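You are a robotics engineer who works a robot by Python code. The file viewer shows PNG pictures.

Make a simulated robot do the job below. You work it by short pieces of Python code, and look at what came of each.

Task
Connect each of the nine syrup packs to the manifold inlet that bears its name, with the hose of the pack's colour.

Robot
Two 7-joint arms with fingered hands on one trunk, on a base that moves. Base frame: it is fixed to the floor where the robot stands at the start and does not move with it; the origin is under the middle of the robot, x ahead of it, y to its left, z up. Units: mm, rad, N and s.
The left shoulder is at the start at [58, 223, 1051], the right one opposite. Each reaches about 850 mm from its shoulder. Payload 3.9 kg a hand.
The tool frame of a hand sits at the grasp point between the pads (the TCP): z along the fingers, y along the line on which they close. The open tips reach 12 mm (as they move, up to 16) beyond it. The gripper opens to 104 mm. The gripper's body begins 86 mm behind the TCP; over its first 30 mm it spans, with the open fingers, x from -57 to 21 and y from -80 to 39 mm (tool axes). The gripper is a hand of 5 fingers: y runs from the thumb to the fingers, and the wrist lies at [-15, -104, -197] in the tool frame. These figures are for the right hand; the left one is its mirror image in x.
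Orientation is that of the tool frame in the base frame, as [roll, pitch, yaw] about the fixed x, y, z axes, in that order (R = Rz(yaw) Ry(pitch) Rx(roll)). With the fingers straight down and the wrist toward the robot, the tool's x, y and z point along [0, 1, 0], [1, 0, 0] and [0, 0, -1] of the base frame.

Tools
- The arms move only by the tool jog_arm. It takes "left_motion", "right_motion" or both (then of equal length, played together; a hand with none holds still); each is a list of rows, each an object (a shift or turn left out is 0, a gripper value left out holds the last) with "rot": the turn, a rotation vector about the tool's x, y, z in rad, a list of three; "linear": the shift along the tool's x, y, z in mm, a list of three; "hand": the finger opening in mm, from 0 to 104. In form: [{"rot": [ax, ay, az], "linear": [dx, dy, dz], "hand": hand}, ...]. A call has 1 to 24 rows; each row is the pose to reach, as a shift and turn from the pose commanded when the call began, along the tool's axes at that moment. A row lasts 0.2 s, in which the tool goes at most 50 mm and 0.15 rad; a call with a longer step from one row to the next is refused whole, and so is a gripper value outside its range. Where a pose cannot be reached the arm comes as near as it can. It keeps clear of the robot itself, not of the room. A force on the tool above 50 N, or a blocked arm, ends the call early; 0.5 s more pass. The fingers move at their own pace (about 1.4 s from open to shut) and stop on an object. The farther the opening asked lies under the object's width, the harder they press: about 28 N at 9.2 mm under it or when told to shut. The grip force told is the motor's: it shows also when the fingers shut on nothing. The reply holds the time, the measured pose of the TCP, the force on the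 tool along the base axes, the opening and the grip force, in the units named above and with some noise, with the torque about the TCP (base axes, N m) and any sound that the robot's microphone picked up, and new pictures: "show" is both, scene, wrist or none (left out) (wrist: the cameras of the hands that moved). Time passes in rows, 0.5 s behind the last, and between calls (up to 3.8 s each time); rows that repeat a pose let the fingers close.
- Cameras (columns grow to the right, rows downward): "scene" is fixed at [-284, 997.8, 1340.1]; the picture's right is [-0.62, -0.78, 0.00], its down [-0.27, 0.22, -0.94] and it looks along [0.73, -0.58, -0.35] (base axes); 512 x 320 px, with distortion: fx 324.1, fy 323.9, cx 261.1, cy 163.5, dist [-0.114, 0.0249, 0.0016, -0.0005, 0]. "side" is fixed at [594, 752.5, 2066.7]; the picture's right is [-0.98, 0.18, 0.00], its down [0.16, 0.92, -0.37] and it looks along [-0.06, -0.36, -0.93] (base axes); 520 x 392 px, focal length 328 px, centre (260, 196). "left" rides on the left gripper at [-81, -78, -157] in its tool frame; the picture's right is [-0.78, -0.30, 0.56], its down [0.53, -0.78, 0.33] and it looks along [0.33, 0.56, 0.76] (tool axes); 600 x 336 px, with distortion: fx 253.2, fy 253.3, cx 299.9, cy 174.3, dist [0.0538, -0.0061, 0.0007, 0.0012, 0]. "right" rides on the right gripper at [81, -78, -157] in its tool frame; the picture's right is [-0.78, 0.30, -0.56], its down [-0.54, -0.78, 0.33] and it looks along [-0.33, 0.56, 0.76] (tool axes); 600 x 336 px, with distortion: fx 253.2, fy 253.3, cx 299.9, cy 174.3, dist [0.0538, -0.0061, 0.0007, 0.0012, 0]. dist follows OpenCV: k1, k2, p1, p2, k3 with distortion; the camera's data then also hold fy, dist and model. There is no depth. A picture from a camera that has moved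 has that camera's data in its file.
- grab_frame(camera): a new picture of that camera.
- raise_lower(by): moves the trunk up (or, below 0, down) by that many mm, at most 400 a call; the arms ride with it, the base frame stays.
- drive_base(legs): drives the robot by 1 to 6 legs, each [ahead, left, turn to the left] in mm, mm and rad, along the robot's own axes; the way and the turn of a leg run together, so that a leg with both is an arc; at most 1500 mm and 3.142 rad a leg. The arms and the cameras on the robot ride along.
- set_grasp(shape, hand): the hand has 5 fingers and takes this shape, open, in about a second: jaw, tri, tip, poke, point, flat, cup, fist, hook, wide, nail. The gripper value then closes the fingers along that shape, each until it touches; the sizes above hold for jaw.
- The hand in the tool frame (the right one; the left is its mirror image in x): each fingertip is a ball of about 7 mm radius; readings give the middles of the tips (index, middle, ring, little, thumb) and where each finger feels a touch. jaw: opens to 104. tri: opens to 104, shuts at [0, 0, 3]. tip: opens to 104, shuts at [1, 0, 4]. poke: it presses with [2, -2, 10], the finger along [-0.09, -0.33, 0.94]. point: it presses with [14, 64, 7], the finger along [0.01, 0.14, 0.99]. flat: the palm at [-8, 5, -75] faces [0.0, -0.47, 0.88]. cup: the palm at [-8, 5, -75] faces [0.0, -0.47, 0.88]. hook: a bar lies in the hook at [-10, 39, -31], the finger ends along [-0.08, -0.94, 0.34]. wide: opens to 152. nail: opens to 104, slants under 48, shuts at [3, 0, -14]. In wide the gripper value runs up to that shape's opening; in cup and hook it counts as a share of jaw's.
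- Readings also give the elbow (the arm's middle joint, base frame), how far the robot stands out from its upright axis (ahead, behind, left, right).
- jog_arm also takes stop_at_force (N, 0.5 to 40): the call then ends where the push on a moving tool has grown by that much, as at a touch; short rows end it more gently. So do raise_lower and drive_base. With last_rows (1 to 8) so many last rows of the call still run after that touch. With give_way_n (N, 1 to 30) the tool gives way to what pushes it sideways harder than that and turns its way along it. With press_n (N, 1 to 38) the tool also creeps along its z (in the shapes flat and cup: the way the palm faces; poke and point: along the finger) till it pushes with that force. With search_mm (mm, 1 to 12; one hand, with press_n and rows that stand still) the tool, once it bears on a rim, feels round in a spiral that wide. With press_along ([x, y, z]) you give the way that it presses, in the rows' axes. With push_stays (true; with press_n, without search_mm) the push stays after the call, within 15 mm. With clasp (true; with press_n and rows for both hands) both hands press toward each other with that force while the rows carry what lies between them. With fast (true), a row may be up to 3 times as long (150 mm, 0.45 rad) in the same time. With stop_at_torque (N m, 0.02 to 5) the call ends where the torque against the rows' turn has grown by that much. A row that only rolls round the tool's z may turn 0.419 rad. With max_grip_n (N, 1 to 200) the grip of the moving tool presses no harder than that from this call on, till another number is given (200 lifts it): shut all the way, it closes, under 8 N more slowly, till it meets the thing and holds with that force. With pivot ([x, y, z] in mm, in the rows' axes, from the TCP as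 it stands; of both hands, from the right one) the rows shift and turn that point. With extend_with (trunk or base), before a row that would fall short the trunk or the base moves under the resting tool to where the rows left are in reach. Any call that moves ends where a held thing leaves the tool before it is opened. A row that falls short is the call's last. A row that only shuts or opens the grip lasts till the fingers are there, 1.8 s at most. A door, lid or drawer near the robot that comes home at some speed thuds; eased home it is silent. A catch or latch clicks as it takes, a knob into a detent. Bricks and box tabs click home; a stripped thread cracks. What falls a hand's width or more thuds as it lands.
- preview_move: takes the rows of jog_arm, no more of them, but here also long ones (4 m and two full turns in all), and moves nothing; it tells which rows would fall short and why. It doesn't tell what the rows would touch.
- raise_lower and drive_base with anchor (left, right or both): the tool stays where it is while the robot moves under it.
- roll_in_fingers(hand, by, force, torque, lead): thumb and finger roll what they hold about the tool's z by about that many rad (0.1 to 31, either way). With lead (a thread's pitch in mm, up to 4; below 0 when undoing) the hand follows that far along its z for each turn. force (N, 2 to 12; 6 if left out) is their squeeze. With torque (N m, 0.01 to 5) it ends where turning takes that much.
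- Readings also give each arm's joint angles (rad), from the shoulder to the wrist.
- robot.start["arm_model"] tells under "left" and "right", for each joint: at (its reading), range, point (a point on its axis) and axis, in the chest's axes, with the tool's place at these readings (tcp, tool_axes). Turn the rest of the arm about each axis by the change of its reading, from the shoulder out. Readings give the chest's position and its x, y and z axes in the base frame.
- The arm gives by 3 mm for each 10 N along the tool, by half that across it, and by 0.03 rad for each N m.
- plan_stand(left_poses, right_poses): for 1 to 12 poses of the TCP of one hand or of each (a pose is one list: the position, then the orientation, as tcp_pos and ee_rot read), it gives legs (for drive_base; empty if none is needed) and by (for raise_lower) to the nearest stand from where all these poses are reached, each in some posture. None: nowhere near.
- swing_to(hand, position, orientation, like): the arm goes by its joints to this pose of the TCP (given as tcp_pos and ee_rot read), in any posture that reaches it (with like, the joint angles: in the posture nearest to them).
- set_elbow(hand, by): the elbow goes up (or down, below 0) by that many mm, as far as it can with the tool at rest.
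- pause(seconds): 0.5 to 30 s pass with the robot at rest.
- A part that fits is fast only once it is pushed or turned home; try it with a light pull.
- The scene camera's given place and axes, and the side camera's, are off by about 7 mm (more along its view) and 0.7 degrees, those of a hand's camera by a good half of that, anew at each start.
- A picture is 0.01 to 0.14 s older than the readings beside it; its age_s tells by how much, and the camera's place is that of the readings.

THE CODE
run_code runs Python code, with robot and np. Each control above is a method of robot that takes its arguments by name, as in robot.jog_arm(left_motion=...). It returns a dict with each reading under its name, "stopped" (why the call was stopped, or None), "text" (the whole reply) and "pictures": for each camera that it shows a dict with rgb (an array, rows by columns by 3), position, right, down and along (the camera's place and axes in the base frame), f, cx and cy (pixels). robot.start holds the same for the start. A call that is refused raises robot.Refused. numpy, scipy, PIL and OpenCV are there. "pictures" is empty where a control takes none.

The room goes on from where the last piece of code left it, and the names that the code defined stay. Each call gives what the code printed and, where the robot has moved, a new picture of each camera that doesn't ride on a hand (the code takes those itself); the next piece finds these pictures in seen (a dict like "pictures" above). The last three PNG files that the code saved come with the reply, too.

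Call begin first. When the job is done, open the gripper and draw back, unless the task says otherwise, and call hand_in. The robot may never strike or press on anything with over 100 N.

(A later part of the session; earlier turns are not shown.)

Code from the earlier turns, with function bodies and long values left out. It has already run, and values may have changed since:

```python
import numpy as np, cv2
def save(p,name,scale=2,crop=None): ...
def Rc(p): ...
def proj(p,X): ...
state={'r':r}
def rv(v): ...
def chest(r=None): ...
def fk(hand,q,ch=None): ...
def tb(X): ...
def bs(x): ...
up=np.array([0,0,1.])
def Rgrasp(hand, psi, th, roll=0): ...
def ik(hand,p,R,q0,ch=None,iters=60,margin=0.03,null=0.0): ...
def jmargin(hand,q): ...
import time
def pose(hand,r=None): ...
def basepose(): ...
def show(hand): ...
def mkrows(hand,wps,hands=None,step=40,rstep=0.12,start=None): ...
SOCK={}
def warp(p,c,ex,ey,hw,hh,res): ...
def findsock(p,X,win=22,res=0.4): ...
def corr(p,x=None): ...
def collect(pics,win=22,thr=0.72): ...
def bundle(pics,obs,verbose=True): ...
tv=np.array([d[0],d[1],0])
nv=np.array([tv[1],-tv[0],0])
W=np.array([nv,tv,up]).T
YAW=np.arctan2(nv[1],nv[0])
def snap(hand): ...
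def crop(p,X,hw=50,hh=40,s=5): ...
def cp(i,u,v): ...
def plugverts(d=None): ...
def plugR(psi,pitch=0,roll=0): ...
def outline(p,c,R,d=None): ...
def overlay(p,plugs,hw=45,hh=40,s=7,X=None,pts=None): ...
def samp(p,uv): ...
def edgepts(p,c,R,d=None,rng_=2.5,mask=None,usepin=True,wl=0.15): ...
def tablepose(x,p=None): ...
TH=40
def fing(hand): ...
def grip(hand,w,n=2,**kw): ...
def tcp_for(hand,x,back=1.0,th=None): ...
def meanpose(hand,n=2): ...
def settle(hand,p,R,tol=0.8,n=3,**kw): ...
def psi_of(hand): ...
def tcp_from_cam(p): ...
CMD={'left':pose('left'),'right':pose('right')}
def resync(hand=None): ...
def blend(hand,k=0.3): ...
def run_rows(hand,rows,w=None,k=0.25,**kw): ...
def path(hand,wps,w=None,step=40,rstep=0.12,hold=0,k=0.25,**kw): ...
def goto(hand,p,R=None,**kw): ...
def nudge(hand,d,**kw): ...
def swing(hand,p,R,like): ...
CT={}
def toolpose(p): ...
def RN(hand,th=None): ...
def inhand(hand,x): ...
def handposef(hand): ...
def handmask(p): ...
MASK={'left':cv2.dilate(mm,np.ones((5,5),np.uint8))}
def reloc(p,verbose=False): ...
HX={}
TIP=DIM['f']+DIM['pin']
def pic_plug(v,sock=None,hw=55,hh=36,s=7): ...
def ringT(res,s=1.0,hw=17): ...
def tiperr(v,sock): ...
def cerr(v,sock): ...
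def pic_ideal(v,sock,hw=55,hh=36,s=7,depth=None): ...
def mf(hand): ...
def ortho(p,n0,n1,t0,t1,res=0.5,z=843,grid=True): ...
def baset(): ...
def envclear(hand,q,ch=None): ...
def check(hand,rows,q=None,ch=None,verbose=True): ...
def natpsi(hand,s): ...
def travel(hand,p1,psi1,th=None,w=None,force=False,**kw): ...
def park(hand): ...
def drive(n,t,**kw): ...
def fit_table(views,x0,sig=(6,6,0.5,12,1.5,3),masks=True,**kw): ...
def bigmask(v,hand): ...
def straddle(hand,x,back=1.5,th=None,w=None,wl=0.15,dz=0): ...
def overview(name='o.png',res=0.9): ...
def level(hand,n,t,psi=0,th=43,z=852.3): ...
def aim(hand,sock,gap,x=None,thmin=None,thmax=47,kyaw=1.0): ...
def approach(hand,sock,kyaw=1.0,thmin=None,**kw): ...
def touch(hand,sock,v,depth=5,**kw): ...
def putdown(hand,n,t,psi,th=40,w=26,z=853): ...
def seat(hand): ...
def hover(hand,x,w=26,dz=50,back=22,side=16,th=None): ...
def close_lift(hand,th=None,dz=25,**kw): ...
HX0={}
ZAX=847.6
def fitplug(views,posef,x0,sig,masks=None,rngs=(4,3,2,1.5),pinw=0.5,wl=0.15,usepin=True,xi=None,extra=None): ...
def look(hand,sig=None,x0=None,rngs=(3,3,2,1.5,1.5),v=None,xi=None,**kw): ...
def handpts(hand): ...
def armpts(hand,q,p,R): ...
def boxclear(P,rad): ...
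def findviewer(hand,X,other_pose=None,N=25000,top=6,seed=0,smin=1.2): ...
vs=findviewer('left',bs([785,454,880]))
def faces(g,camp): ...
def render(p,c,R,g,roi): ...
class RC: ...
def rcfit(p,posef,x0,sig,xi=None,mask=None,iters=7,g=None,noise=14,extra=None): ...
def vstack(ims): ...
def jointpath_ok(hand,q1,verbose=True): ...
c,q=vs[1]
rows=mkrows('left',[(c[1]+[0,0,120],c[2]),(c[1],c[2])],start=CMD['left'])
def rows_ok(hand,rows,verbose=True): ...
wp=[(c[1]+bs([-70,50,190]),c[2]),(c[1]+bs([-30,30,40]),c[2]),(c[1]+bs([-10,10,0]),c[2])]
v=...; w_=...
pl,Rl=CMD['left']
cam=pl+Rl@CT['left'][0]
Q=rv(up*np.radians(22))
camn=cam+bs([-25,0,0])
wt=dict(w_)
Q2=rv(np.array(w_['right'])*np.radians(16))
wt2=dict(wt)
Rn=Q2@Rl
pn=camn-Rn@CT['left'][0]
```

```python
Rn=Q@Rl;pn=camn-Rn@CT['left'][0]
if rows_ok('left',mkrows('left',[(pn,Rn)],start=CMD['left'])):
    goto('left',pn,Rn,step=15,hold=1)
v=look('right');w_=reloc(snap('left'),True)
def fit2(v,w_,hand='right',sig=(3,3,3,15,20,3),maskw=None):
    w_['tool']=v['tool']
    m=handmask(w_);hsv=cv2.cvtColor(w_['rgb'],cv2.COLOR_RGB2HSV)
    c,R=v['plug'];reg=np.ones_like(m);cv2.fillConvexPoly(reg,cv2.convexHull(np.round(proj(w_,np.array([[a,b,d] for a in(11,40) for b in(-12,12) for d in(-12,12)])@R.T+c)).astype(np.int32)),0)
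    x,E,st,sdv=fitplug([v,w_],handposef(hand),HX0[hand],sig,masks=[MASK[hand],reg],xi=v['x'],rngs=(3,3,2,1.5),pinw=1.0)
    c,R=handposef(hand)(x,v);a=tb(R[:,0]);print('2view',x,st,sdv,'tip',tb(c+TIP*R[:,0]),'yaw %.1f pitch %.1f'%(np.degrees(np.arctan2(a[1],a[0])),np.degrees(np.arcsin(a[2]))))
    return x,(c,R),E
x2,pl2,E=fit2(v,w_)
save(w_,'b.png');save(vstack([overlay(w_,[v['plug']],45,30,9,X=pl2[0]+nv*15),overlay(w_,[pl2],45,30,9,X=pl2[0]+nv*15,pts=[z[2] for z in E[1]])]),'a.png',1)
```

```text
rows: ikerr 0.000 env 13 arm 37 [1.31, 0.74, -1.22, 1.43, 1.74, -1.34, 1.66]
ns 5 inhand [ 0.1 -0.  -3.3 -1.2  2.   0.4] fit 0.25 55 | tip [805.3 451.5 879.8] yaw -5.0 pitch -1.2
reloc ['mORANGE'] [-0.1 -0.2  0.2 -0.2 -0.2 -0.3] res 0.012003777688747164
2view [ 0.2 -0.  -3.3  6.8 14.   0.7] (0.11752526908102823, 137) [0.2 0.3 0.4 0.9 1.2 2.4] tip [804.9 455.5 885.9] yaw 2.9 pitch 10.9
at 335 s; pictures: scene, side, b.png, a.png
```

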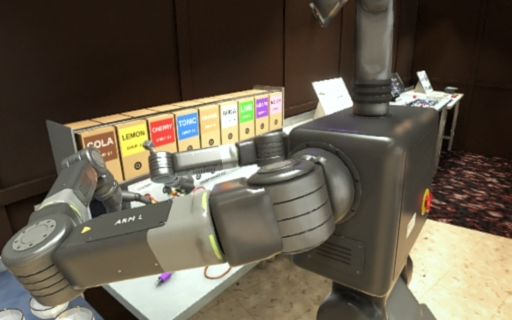

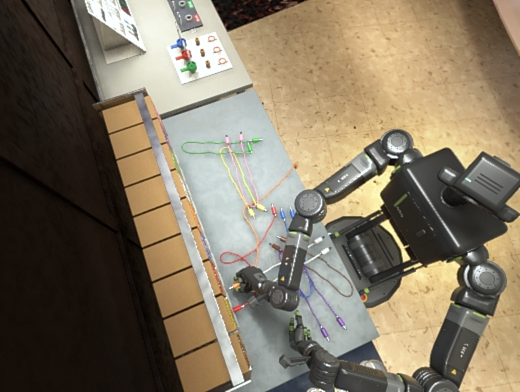

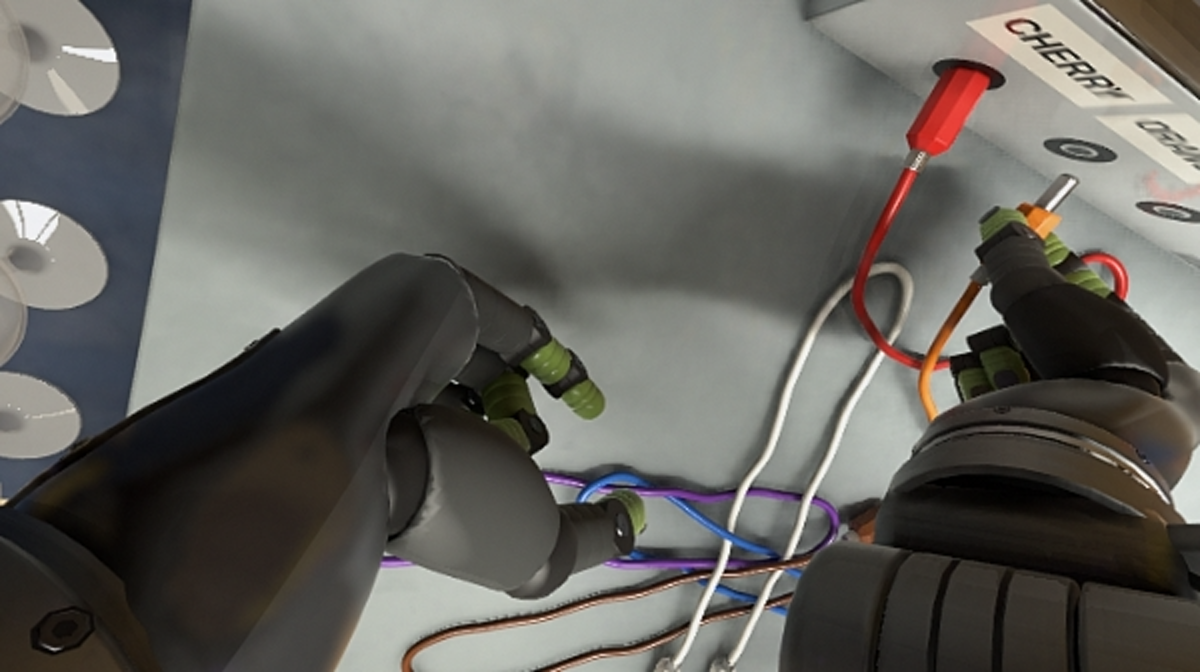

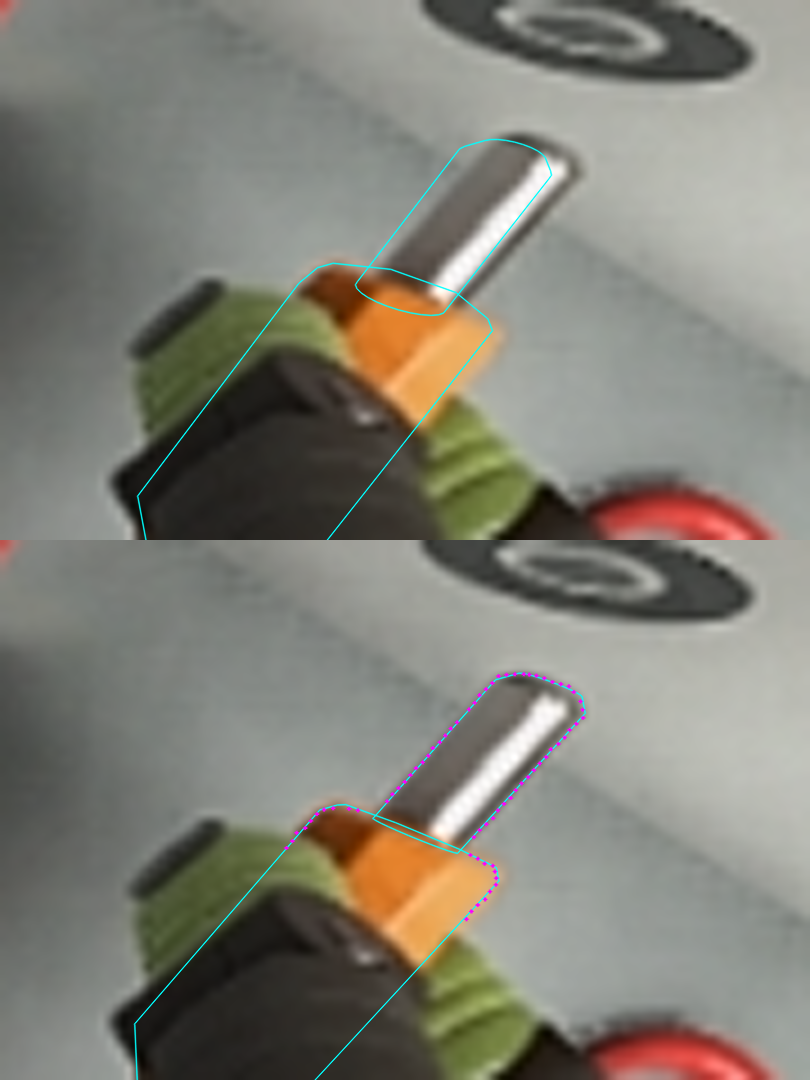

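```python
def other(hand): return 'right' if hand=='left' else 'left'
def look2(hand,sig=(3,2,1.5,15,25,3),xi=None,rngs=(4,3,2,1.5),usepin=True,wl=0.15,extra=None,x0=None):
    v=reloc(snap(hand));w_=reloc(snap(other(hand)));w_['tool']=v['tool']
    x=HX[hand] if xi is None else np.array(xi,float);pf=handposef(hand)
    for rep in range(2):
        c,R=pf(x,v);reg=np.ones(w_['rgb'].shape[:2],np.uint8)
        cv2.fillConvexPoly(reg,cv2.convexHull(np.round(proj(w_,np.array([[a,b,d] for a in(13,40) for b in(-12,12) for d in(-12,12)])@R.T+c)).astype(np.int32)),0)
        x,E,st,sdv=fitplug([v,w_],pf,HX0[hand] if x0 is None else x0,sig,masks=[MASK[hand],reg],xi=x,rngs=rngs if rep==0 else rngs[-2:],pinw=1.0,usepin=usepin,wl=wl,extra=extra)
    c,R=pf(x,v);a=tb(R[:,0])
    print('ns',v['nsock'],w_['nsock'],'inhand',x,'fit',round(st[0],2),[len(e) for e in E],'sdp %.1f'%sdv[4],'| tip',tb(c+TIP*R[:,0]),'yaw %.1f pitch %.1f'%(np.degrees(np.arctan2(a[1],a[0])),np.degrees(np.arcsin(a[2]))))
    HX[hand]=x;v['x']=x;v['plug']=(c,R);w_['plug']=(c,R);v['w']=w_;return v
def pic2(v,sock): return np.hstack([pic_plug(v,sock,50,34,6),pic_plug(v['w'],sock,37,25,8)[:408].repeat(1,0) if False else cv2.resize(pic_plug(v['w'],sock,38,26,8),(596,408))])
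def centre(hand,sock,v,gap,tol=0.6,n=4,**kw):
    for i in range(n):
        e=tiperr(v,sock);print('  err',e)
        if np.hypot(e[1],e[2])<tol and abs(e[0]-gap)<1.5:break
        nudge(hand,[e[0]-gap,e[1],e[2]],step=4,hold=2);v=look2(hand,**kw)
    return v
HX['right']=x2
v=look2('right');v=centre('right','mORANGE',v,4.5);a=pic2(v,'mORANGE')
e=tiperr(v,'mORANGE');print(e)
r=nudge('right',[e[0]+4,e[1]*0.7,e[2]*0.7],step=1,stop_at_force=2.5);show('right')
v=look2('right',x0=HX['right'].copy(),sig=(1.5,1,.5,4,4,2),rngs=(2,1.5,1.5));print('tip err',tiperr(v,'mORANGE'),'centre err',cerr(v,'mORANGE'))
save(vstack([a,pic2(v,'mORANGE')]),'a.png',1)
```

```text
ns 5 1 inhand [ 0.2 -0.1 -3.5  7.1 14.7 -0.3] fit 0.14 [66, 60] sdp 1.3 | tip [804.9 455.5 886. ] yaw 3.1 pitch 11.5
  err [12.  -1.8 -6.5]
ns 5 1 inhand [ 0.3 -0.2 -3.6  7.6 14.4  0.3] fit 0.14 [60, 55] sdp 1.3 | tip [812.2 453.3 879.2] yaw 3.6 pitch 11.2
  err [4.8 0.3 0.4]
[4.8 0.3 0.4]
STOPPED: stopped in row 9 (right hand): the force on the tool changed by as much as was asked; the commanded pose now lies on the row's line, as far along as the tool got
  !! off target 4.0 0.004
right tcp [788.2 452.8 877.6] q [1.344, -0.148, -1.426, 0.686, 0.398, -1.684, 2.697] elbow [ 449.6  352.9 1066.2] F [-2.1 -1.1  0.2] w 9.3 g 14.4 t 345.4
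ns 4 0 inhand [ 1.5 -1.4 -3.6  9.2 14.7 -0.1] fit 0.25 [68, 51] sdp 1.2 | tip [820.6 453.1 879.2] yaw 5.0 pitch 11.5
tip err [-3.6  0.5  0.4] centre err [24.9  3.   6.2]
at 346 s; pictures: scene, side, a.png
```

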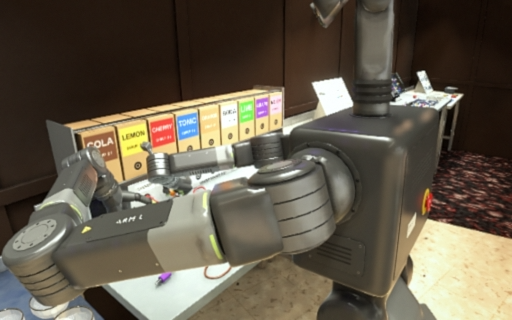

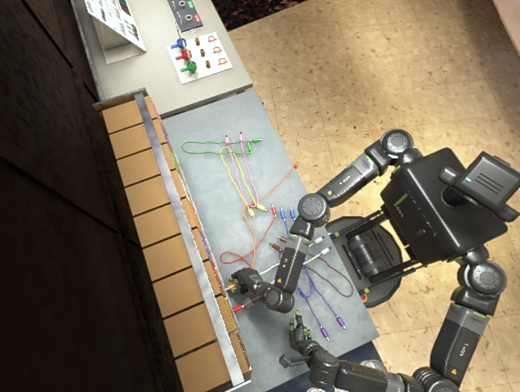

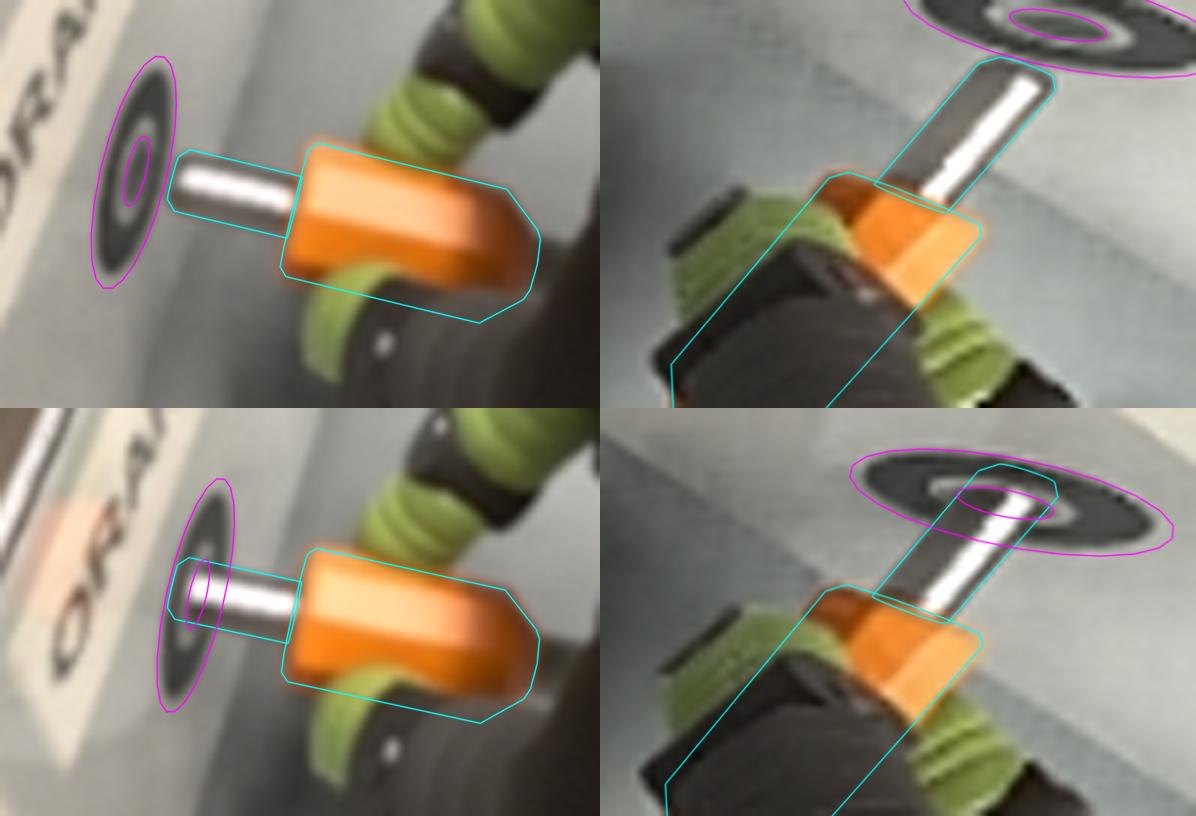

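```python
def lookin(hand,sock,wl=0.15):
    v=reloc(snap(hand));pf=handposef(hand)
    def ex(x):
        c,R=pf(x,v);s=(SOCK[sock]-c)@nv/(R[:,0]@nv);return tb(c+(s+1)*R[:,0]-SOCK[sock])[1:]/0.3
    x0=HX0[hand].copy();x0[0]=HX[hand][0]
    x,E,st,sdv=fitplug([v],pf,x0,(3,2,0.5,15,25,3),masks=[MASK[hand]],xi=HX[hand],rngs=(3,3,2,1.5),usepin=False,extra=ex,wl=wl)
    c,R=pf(x,v);a=tb(R[:,0]);HX[hand]=x;v['x']=x;v['plug']=(c,R)
    print('  in: inhand',x,'fit',round(st[0],2),st[1],'centre err',cerr(v,sock),'yaw %.1f pitch %.1f'%(np.degrees(np.arctan2(a[1],a[0])),np.degrees(np.arcsin(a[2]))),'F',mf(hand),'g',state['r'][hand+'_grasp_force'])
    return v
def heard(r): return [l for l in r['text'].split('\n') if l.startswith('heard')]
def drive_home(hand,sock,v,wl=0.15,fmax=27):
    e=cerr(v,sock);snapd=False
    for i in range(3):
        if np.hypot(e[1],e[2])<1.3:break
        f=mf(hand)
        nudge(hand,[0.6+0.15*np.hypot(e[1],e[2]) if f[0]>-4 else 0,e[1],e[2]],step=1,hold=3);v=lookin(hand,sock,wl);e=cerr(v,sock)
    for i in range(12):
        f=mf(hand)
        if f[0]<-fmax: print('!! force limit');break
        lat=np.clip(0.25*f[1:]+0.3*e[1:],-1,1)
        r=nudge(hand,[3 if f[0]>-12 else 2,lat[0],lat[1]],step=1,hold=3)
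        snapd=snapd or any('snap' in l for l in heard(r))
        v=lookin(hand,sock,wl);e=cerr(v,sock)
        if r.get('stopped'):break
        if snapd and e[0]<14.3:break
    return v,snapd
def release(hand,sock,wl=0.15,w=28):
    for i in range(10):
        f=mf(hand)
        if f[0]>2.5:break
        nudge(hand,[-2.5 if f[0]<-5 else -1.2,*np.clip(0.2*f[1:],-.7,.7)],step=1,hold=3)
    v=lookin(hand,sock,wl);held=cerr(v,sock)[0]<14.5 and mf(hand)[0]>2;print('pull test',mf(hand),'held' if held else 'NOT HELD?')
    if not held:return v,False
    nudge(hand,[1.2,0,0],hold=1);grip(hand,w,2);fing(hand);resync(hand)
    v=reloc(snap(hand));v['plug']=(SOCK[sock]-13.2*nv,W)
    nudge(hand,[-12,0,28],step=8);nudge(hand,[-35,0,25],step=15);return v,True
v,snapd=drive_home('right','mORANGE',v);print(snapd);show('right')
save(pic_ideal(v,'mORANGE'),'a.png',1)
```

```text
in: inhand [-0.3 -1.1 -3.4  5.1  5.2  0.1] fit 0.3 47 centre err [24.9  0.7  0.7] yaw 0.8 pitch 1.9 F [-2.3 -3.1 -3.2] g 28.3
  in: inhand [-0.4 -1.1 -3.3  4.8  6.6  0.2] fit 0.26 47 centre err [23.1  0.6  1.1] yaw 0.6 pitch 3.1 F [-4.4 -2.9 -2.9] g 28.4
  in: inhand [-0.9 -1.1 -3.3  6.1  7.5  0.1] fit 0.3 46 centre err [19.8  1.1  1.3] yaw 2.0 pitch 4.1 F [-4.1 -2.4 -1.7] g 27.9
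  in: inhand [-1.1 -1.1 -3.4  6.2  7.6  0.1] fit 0.31 46 centre err [19.6  1.2  1.2] yaw 2.1 pitch 4.1 F [-9.4 -2.  -0.8] g 27.8
  in: inhand [-1.4 -1.  -3.3  4.8  5.9  0.2] fit 0.25 47 centre err [17.7  0.5  0.6] yaw 0.6 pitch 2.3 F [-12.6  -2.2  -1.2] g 27.6
  !! off target 4.5 0.008
  in: inhand [-1.8 -1.  -3.4  5.3  6.7  0.2] fit 0.26 46 centre err [17.2  0.7  0.8] yaw 1.0 pitch 3.2 F [-15.1  -0.8  -0.8] g 28.2
  >> heard: snap
  in: inhand [-1.3 -1.1 -3.3  3.4  5.2  0.2] fit 0.06 47 centre err [12.8  0.1  0.2] yaw -0.8 pitch 1.6 F [-12.9  -1.3  -1.3] g 28.2
True
right tcp [803.2 455.4 883.4] q [1.372, -0.243, -1.408, 0.471, 0.398, -1.588, 2.63] elbow [ 444.8  383.2 1077.7] F [-13.2  -0.9  -1.4] w 8.3 g 28.2 t 356.5
at 357 s; pictures: scene, side, a.png
```

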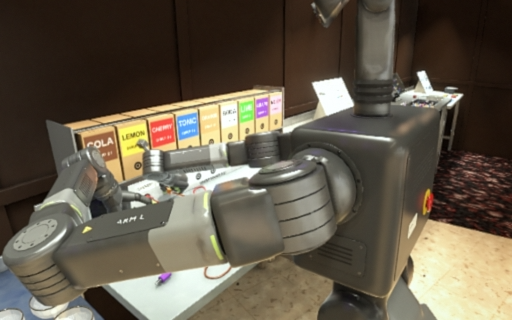

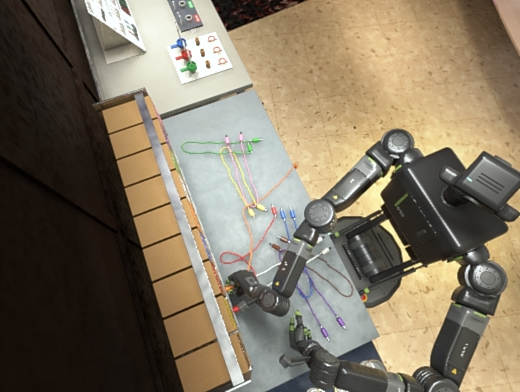

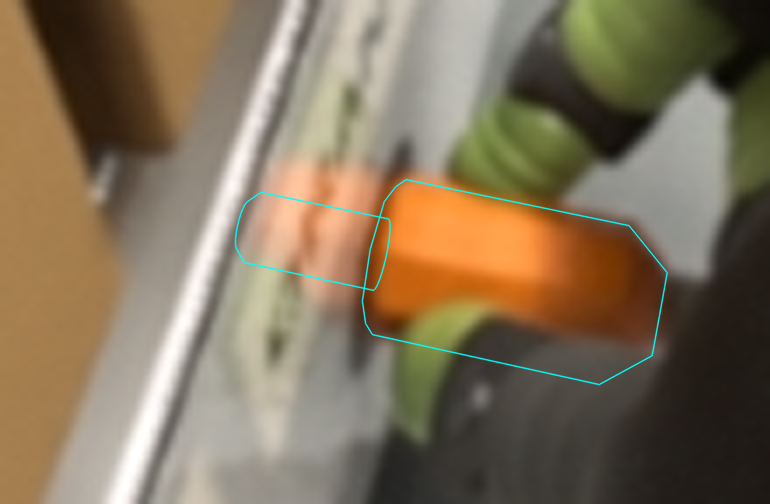

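```python
pl,Rl=CMD['left']
wp=[(pl+bs([-30,50,50]),Rl),(bs([545,770,1170]),Rgrasp('left',-80,40))]
if rows_ok('left',mkrows('left',wp,start=CMD['left'])): path('left',wp)
v,ok=release('right','mORANGE');show('right')
a=pic_ideal(v,'mORANGE')
travel('right',bs([560,300,1060]),80,hold=1)
w=snap('right');save(w,'b.png');save(a,'a.png',1);overview('c.png');
```

```text
rows: ikerr 0.000 env 1 arm 56 [1.51, 1.38, -0.88, 2.06, 1.68, -1.19, 1.14]
  !! off target 3.9 0.006
  in: inhand [-0.1  1.1 -3.3  2.   8.1  0.4] fit 0.22 49 centre err [12.4 -0.2  1.1] yaw -1.8 pitch 5.2 F [2.9 0.1 0.7] g 27.8
pull test [2.9 0.1 0.7] held
t 363.8 w 30.5 g 0.0 idx [-0.5, 21.0, 4.5] th [-0.6, -21.7, 2.9] touch None
right tcp [754.3 452.8 936.7] q [1.421, -0.014, -1.438, 1.047, 0.497, -1.918, 2.759] elbow [ 461.8  306.7 1087.7] F [0.7 0.7 0.6] w 30.5 g 0.1 t 366.2
at 370 s; pictures: scene, side, b.png, a.png, c.png
```

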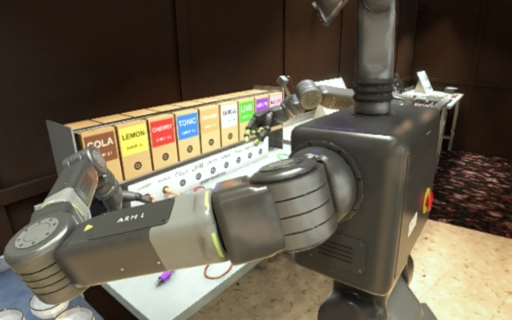

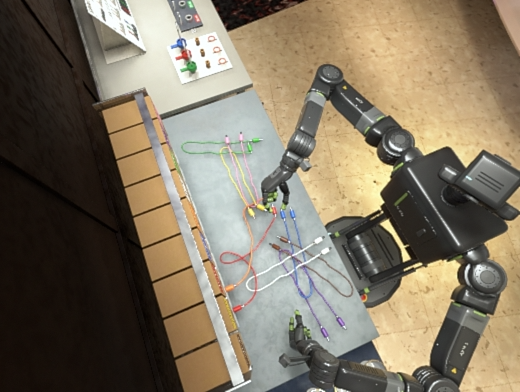

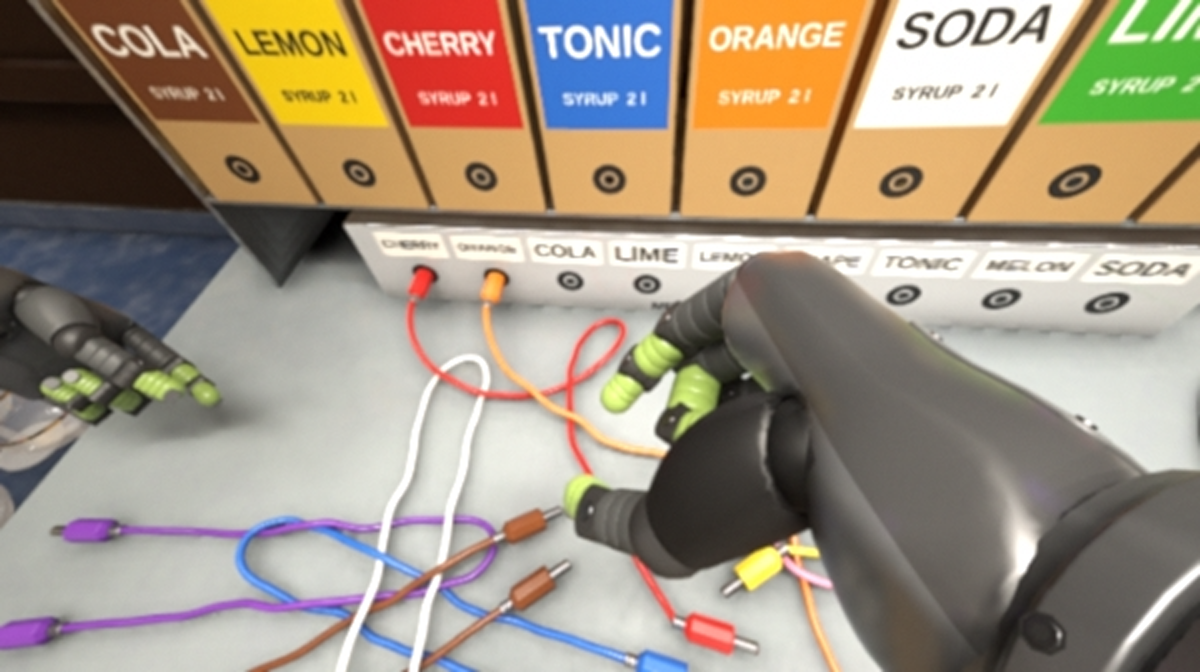

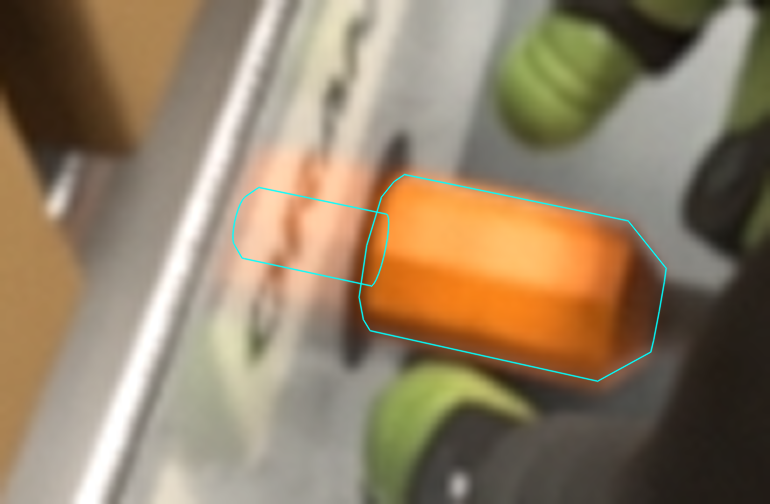

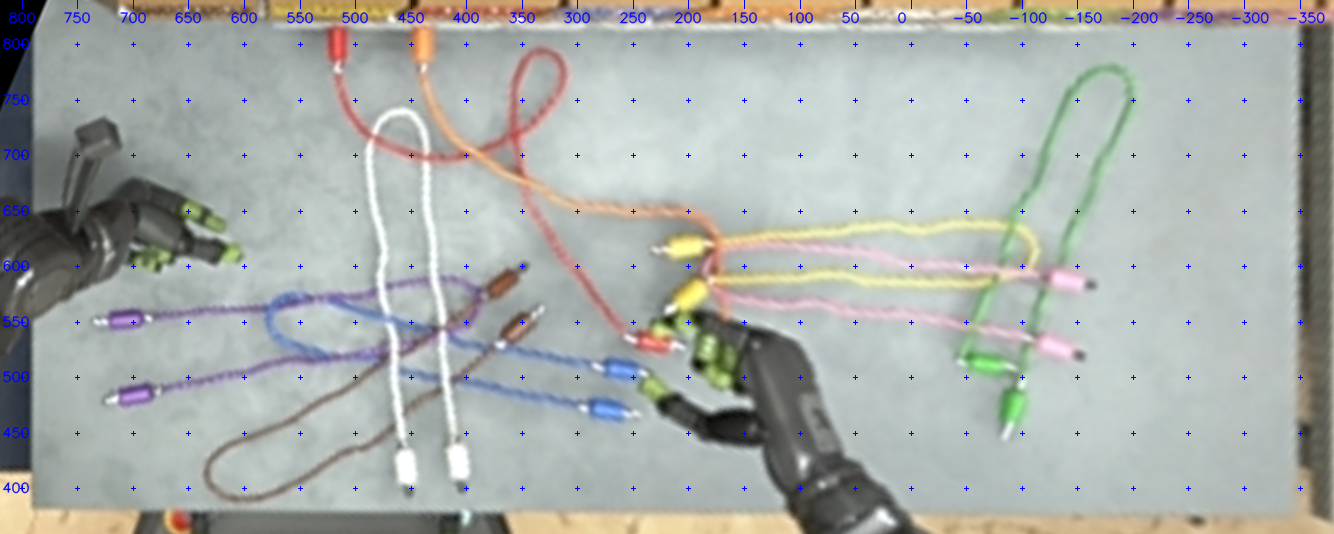

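```python
VREL={'left':(tb(pn-SOCK['mORANGE']),W.T@Rn)}
Mx=np.diag([1,-1,1.]);Tx=np.diag([-1,1,1.])
VREL['right']=(Mx@VREL['left'][0],Mx@VREL['left'][1]@Tx);print(VREL['left'][0])
def safe(hand,wps,env=0,**kw):
    oth=other(hand);OP,OR=armpts(oth,state['r'][oth+'_joint angles'],*pose(oth))
    q=np.array(state['r'][hand+'_joint angles']);b=a=1e9;w=0
    for p,R in mkrows(hand,wps,start=CMD[hand],step=45,rstep=0.2):
        q,e=ik(hand,p,R,q,iters=25);w=max(w,e);P,rr=armpts(hand,q,p,R);b=min(b,boxclear(P,rr));a=min(a,(np.linalg.norm(P[:,None]-OP[None],axis=2)-rr[:,None]-OR[None]).min())
    if not(w<5e-3 and b>env and a>25): raise RuntimeError('unsafe: ikerr %.3f env %.0f arm %.0f %s'%(w,b,a,np.round(q,2).tolist()))
    return path(hand,wps,**kw)
pl,Rl=CMD['left']
safe('left',[(pl+bs([-30,0,130]),Rl),(bs([545,770,1170]),Rgrasp('left',-80,40))]);show('left')
park('right')
r=drive(115,260)
def seat(hand,n=7):
    for i in range(n):
        r=state['r'];tch=r.get(hand+'_touch') or [None]*5;f=mf(hand)
        tip=[t for t in (tch[0],tch[4]) if t is not None and t[2]>6]
        if tip or f[2]>3 or pose(hand)[0][2]<849.5: break
        nudge(hand,[0,0,-0.9],hold=3)
    print('seat z',pose(hand)[0][2],'F',mf(hand),state['r'].get(hand+'_touch'));return bool(tip)
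x=np.array([552,352,ZAX,-50,0,0])
v=hover('left',x,w=25)
x,E=fit_table([v],x,sig=(6,6,1,12,3,4),rngs=(6,4,3,2,1.5))
save(overlay(v,[tablepose(x)],90,65,6),'a.png',1)
```

```text
[-180.2  178.2   51.4]
  !! off target 4.6 0.006
left tcp [ 542.1  766.7 1168.7] q [1.524, 1.372, -0.866, 2.065, 1.676, -1.215, 1.155] elbow [ 216.9 1050.  1151.2] F [0.2 0.9 0.1] w 27.8 g 0.0 t 373.6
base [108.6 261.8   0. ] 0.7
check: err 0.027 margin 0.03 minJ4 2.22 clear (52, 'glass') qend [1.04, 0.76, -1.26, 2.48, 0.3, -1.74, 2.33]
Traceback (most recent call last):
  File "code70", line 23, in <module>
    v=hover('left',x,w=25)
  File "code56", line 7, in hover
    travel(hand,np.array([p[0],p[1],zs]),x[3],w=w,th=th)
    ~~~~~~^^^^^^^^^^^^^^^^^^^^^^^^^^^^^^^^^^^^^^^^^^^^^^
  File "code38", line 25, in travel
    if not force: raise RuntimeError('path check failed')
                  ^^^^^^^^^^^^^^^^^^^^^^^^^^^^^^^^^^^^^^^
RuntimeError: path check failed
at 378 s; pictures: scene, side
```

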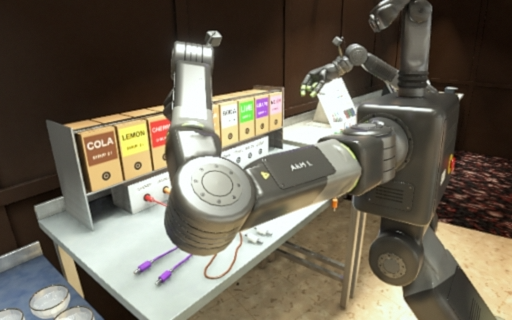

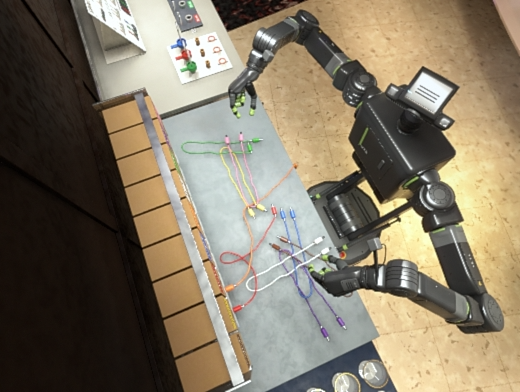

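```python
def chest_for(n,t):
    c,C=chest();p,hd=basepose();Q=rv(up*(YAW-hd));return bs([n,t,0])+Q@(c-p),Q@C
QH=np.array([1.0,0.9,-0.9,1.7,0.9,-1.2,1.4])
def score_stand(hand,poses,n,t):
    ch=chest_for(n,t);q=np.array(state['r'][hand+'_joint angles']);m=9
    for i,(p,R) in enumerate(poses):
        q,e=ik(hand,p,R,q,ch,iters=40 if i==0 else 25,null=0.15 if i==0 else 0)
        if e>5e-3:return -1
        el=tb(fk(hand,q,ch)[2][3])
        m=min(m,jmargin(hand,q)+0.1,(q[3]-0.35)*0.7,(q[1]+0.3),envclear(hand,q,ch)[0]/60)
    return m
def best_stand(hand,poses,ns=(0,40,80,120,150),dts=range(-400,401,50),tlim=(-130,640),pref=None):
    t0=np.mean([tb(p)[1] for p,_ in poses]);out=[];b=baset() if pref is None else pref
    for n in ns:
        for dt in dts:
            t=t0+dt
            if not tlim[0]<=t<=tlim[1]:continue
            s=score_stand(hand,poses,n,t)
            if s>0: out.append((min(s,0.42)-np.hypot(n-b[0],t-b[1])/3000,s,n,t))
    out.sort(reverse=True);print([(round(o[1],2),o[2],round(o[3])) for o in out[:5]]);return out[0][2:]
def graspposes(hand,x):
    p,R=tcp_for(hand,x);return [(p+[0,0,100],R),(p,R)]
def sockposes(hand,sock,th=38):
    R=Rgrasp(hand,0,th);return [(SOCK[sock]-60*nv,R),(SOCK[sock]-12*nv,R)]
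t0=time.time()
st=best_stand('left',graspposes('left',x)+sockposes('left','mCOLA'));print(time.time()-t0)
r=drive(*st)
v=hover('left',x,w=25)
x,E=fit_table([v],x,sig=(6,6,1,12,3,4),rngs=(6,4,3,2,1.5))
save(overlay(v,[tablepose(x)],90,65,6),'a.png',1)
```

```text
[(0.25, 80, 217), (0.25, 80, 167), (0.25, 80, 117), (0.25, 80, 67), (np.float64(0.18), 120, 267)]
2.3269307613372803
base [ 81.2 216.8   0. ] 0.64
  !! off target 7.1 0.005
left tcp [522.  359.6 902.5] q [0.988, 0.929, -1.333, 2.372, 0.216, -1.442, 2.339] elbow [ 274.4  692.5 1036.3] F [-0.1 -0.4 -0.4] w 20.5 g 0.0 t 383.0
plug [555.2 350.5 847.3 -67.9  -0.1  -1.4] [ 0.3 41. ] sd [0.6 0.5 1.  2.  2.9 3.9]
at 383 s; pictures: scene, side, a.png
```

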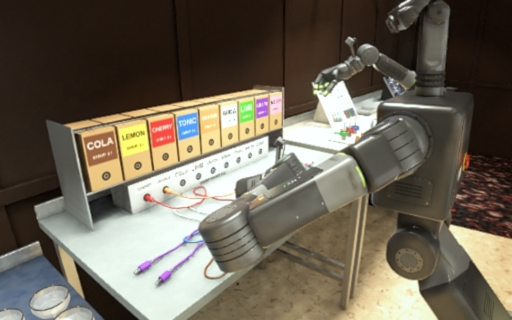

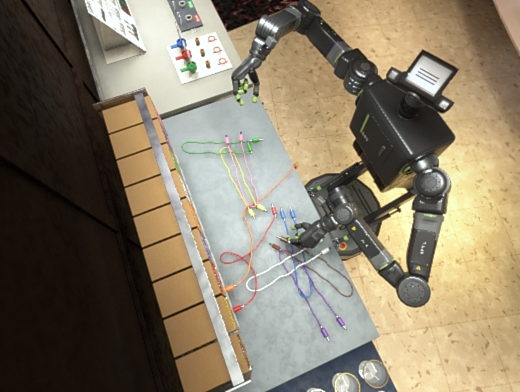

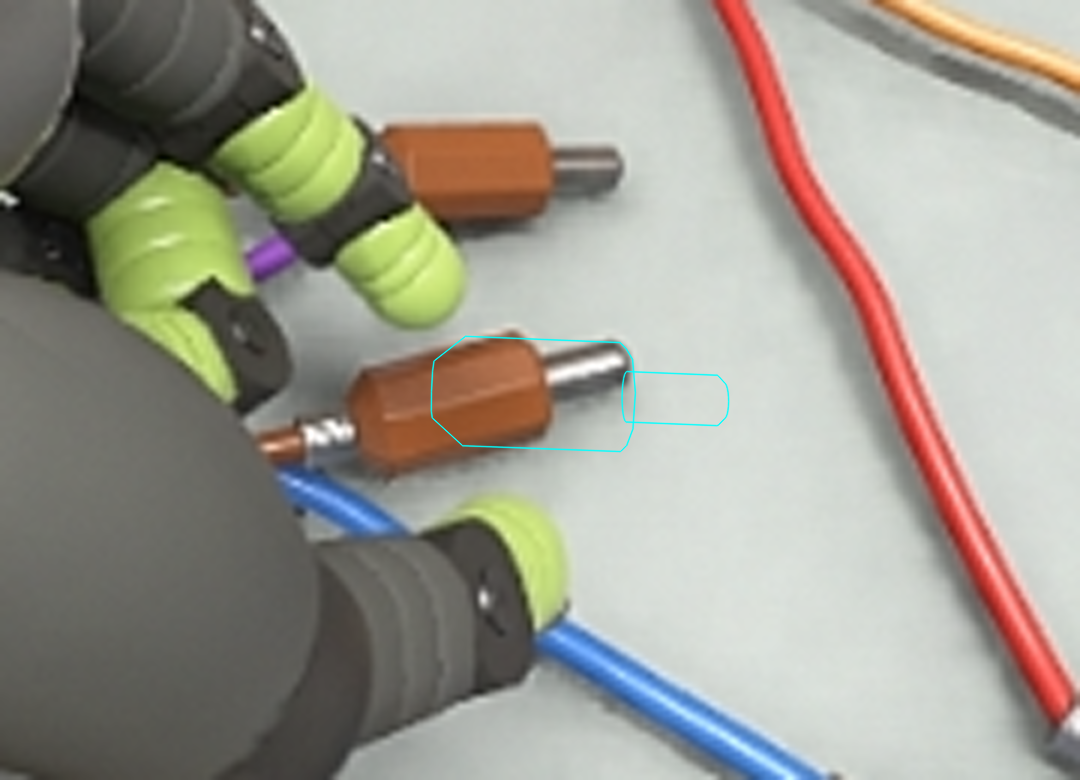

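```python
HUE=dict(red=(0,8,110,60),orange=(14,7,110,120),brown=(8,7,110,40),yellow=(27,6,90,130),green=(58,13,110,50),blue=(107,10,110,60),purple=(141,10,110,50),pink=(168,12,35,130))
def colmask(im,col):
    hsv=cv2.cvtColor(im,cv2.COLOR_RGB2HSV).astype(int)
    if col=='white':
        g=hsv[...,2].astype(np.float32);bg=cv2.medianBlur(hsv[...,2].astype(np.uint8),101);return ((g>bg+10)&(hsv[...,1]<45)).astype(np.float32)
    h0,dh,s0,v0=HUE[col];d=np.abs((hsv[...,0]-h0+90)%180-90)
    return ((d<=dh)&(hsv[...,1]>s0)&(hsv[...,2]>v0)).astype(np.float32)
def coarse(v,x0,col,rad=22,dpsi=36):
    res=0.5;hw=rad+26;im=warp(v,bs(x0[:3]),-tv,-nv,hw,hw,res);m=colmask(im,col)
    xs=np.arange(-26,26.01,res);T_,N_=np.meshgrid(-xs,-xs);best=(-9,)
    for ps in np.arange(-dpsi,dpsi+1,4)+x0[3]:
        c,s=np.cos(np.radians(ps)),np.sin(np.radians(ps));al=N_*c+T_*s;la=-N_*s+T_*c
        ins=(al<13.5)&(al>-15)&(np.abs(la)<8.5);out=(al<19)&(al>-15)&(np.abs(la)<13)&~ins
        T=(ins/ins.sum()-0.6*out/out.sum()).astype(np.float32);M=cv2.matchTemplate(m,T,cv2.TM_CCORR);_,mx,_,(i,j)=cv2.minMaxLoc(M)
        if mx>best[0]:best=(mx,x0[0]+rad-j*res,x0[1]+rad-i*res,ps)
    print('coarse',np.round(best,2));return np.array([best[1],best[2],x0[2],best[3],0,0])
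WL=lambda col:1.0 if col=='white' else 0.15
x=coarse(v,np.array([552,352,ZAX,-50,0,0]),'brown')
x,E=fit_table([v],x,sig=(6,6,1,12,3,4));a=overlay(v,[tablepose(x)],55,36,7)
resync('left')
x,v,ok=straddle('left',x,back=1)
seat('left');v=snap('left')
save(np.vstack([a,overlay(v,[tablepose(x)],55,36,7)]),'a.png',1)
```

```text
coarse [  0.9 548.5 362.5 -50. ]
plug [548.7 363.1 846.4 -51.   -1.5  -9.4] [ 0.2 99. ] sd [0.5 0.2 0.9 1.2 2.3 2.9]
plug [548.6 361.2 846.3 -50.6  -1.8 -11.1] [  0.1 127. ] sd [0.2 0.1 0.3 0.6 0.9 1.7]
corr [-0.4 -2.3 -8.2]
left tcp [546.3 363.5 853.8] q [0.937, 0.911, -1.384, 2.224, 0.126, -1.3, 2.354] elbow [ 272.1  684.8 1019. ] F [ 1.  -0.2  1.2] w 22.0 g 0.0 t 387.6
t 387.6 w 22.0 g 0.0 idx [-0.1, 18.6, 3.4] th [-0.5, -20.8, 2.7] touch None
seat z 852.5 F [0.3 0.  2.8] [None, None, None, None, [4.6, -21.6, 11.6]]
at 391 s; pictures: scene, side, a.png
```

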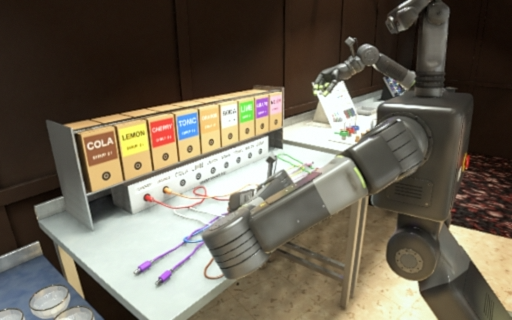

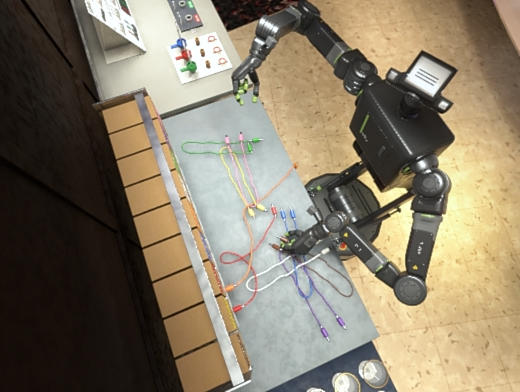

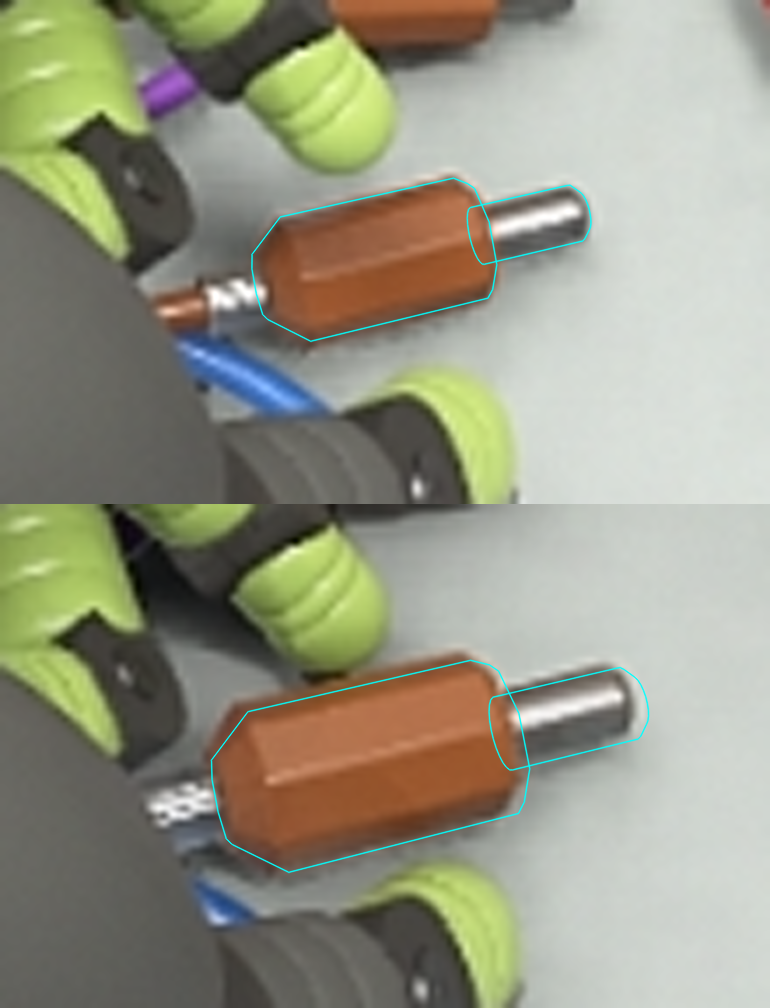

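```python
DZ0={'right':-3.2,'left':-1.0}
def close_lift(hand,th=None,dz=25,zax=None,wl=0.15):
    grip(hand,0,2);fing(hand)
    x0=np.array([0,-0.8,DZ0[hand],0,TH-(th or TH),0]);HX[hand]=x0.copy();HX0[hand]=x0.copy()
    v0=reloc(snap(hand));pf=handposef(hand);print('tool z',v0['tool'][0][2],'tcp z',pose(hand)[0][2])
    if zax: 
        look(hand,v=v0,sig=(4,3,4,6,1.5,2),rngs=(4,3,2,1.5),extra=lambda x:[(pf(x,v0)[0][2]-zax)/0.1],wl=wl)
    look(hand,v=v0,sig=(4,2,0.5,6,1.5,2),rngs=(4,3,2,1.5),wl=wl)
    HX0[hand]=HX[hand].copy();HX0[hand][5]=0
    if dz: nudge(hand,[0,0,dz],step=8,hold=1);fing(hand)
    return v0
v0=close_lift('left',zax=ZAX)
travel('left',bs([640,365,905]),-20,step=15)
travel('left',bs([778,372,905]),0,step=15)
travel('left',bs([755,378,892]),0,step=15,hold=1);fing('left')
v=look('left')
save(np.vstack([pic_plug(v0),pic_plug(v,'mCOLA')]),'a.png',1);overview('c.png');
```

```text
t 391.9 w 7.5 g 27.7 idx [-1.0, 11.7, 3.6] th [-0.8, -13.8, 2.9] touch [[-1.1, 7.1, 4.5], None, None, None, [-0.9, -10.9, 4.1]]
tool z 851.3354713133415 tcp z 852.4
ns 3 inhand [ 0.6 -0.6 -1.1 -2.2 -0.6 -0.1] fit 0.08 84 | tip [565.  338.  847.2] yaw -52.8 pitch -0.7
ns 3 inhand [ 0.5 -0.6 -1.  -2.2 -0.6 -0. ] fit 0.08 84 | tip [564.9 338.1 847.3] yaw -52.8 pitch -0.8
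t 393.4 w 5.0 g 12.5 idx [-0.2, 12.2, 5.7] th [0.2, -13.3, 3.9] touch [[0.3, 7.9, 4.9], None, None, None, [-0.7, -8.8, 4.3]]
t 399.5 w 5.3 g 12.5 idx [-0.6, 12.0, 5.3] th [0.2, -13.3, 3.9] touch [[-0.5, 8.5, 5.5], None, None, None, [0.3, -8.5, 4.7]]
ns 2 inhand [ 0.3 -0.7 -1.1 -2.8 -1.2  0. ] fit 0.1 83 | tip [786.1 375.  887.2] yaw -2.9 pitch -1.0
at 401 s; pictures: scene, side, a.png, c.png
```

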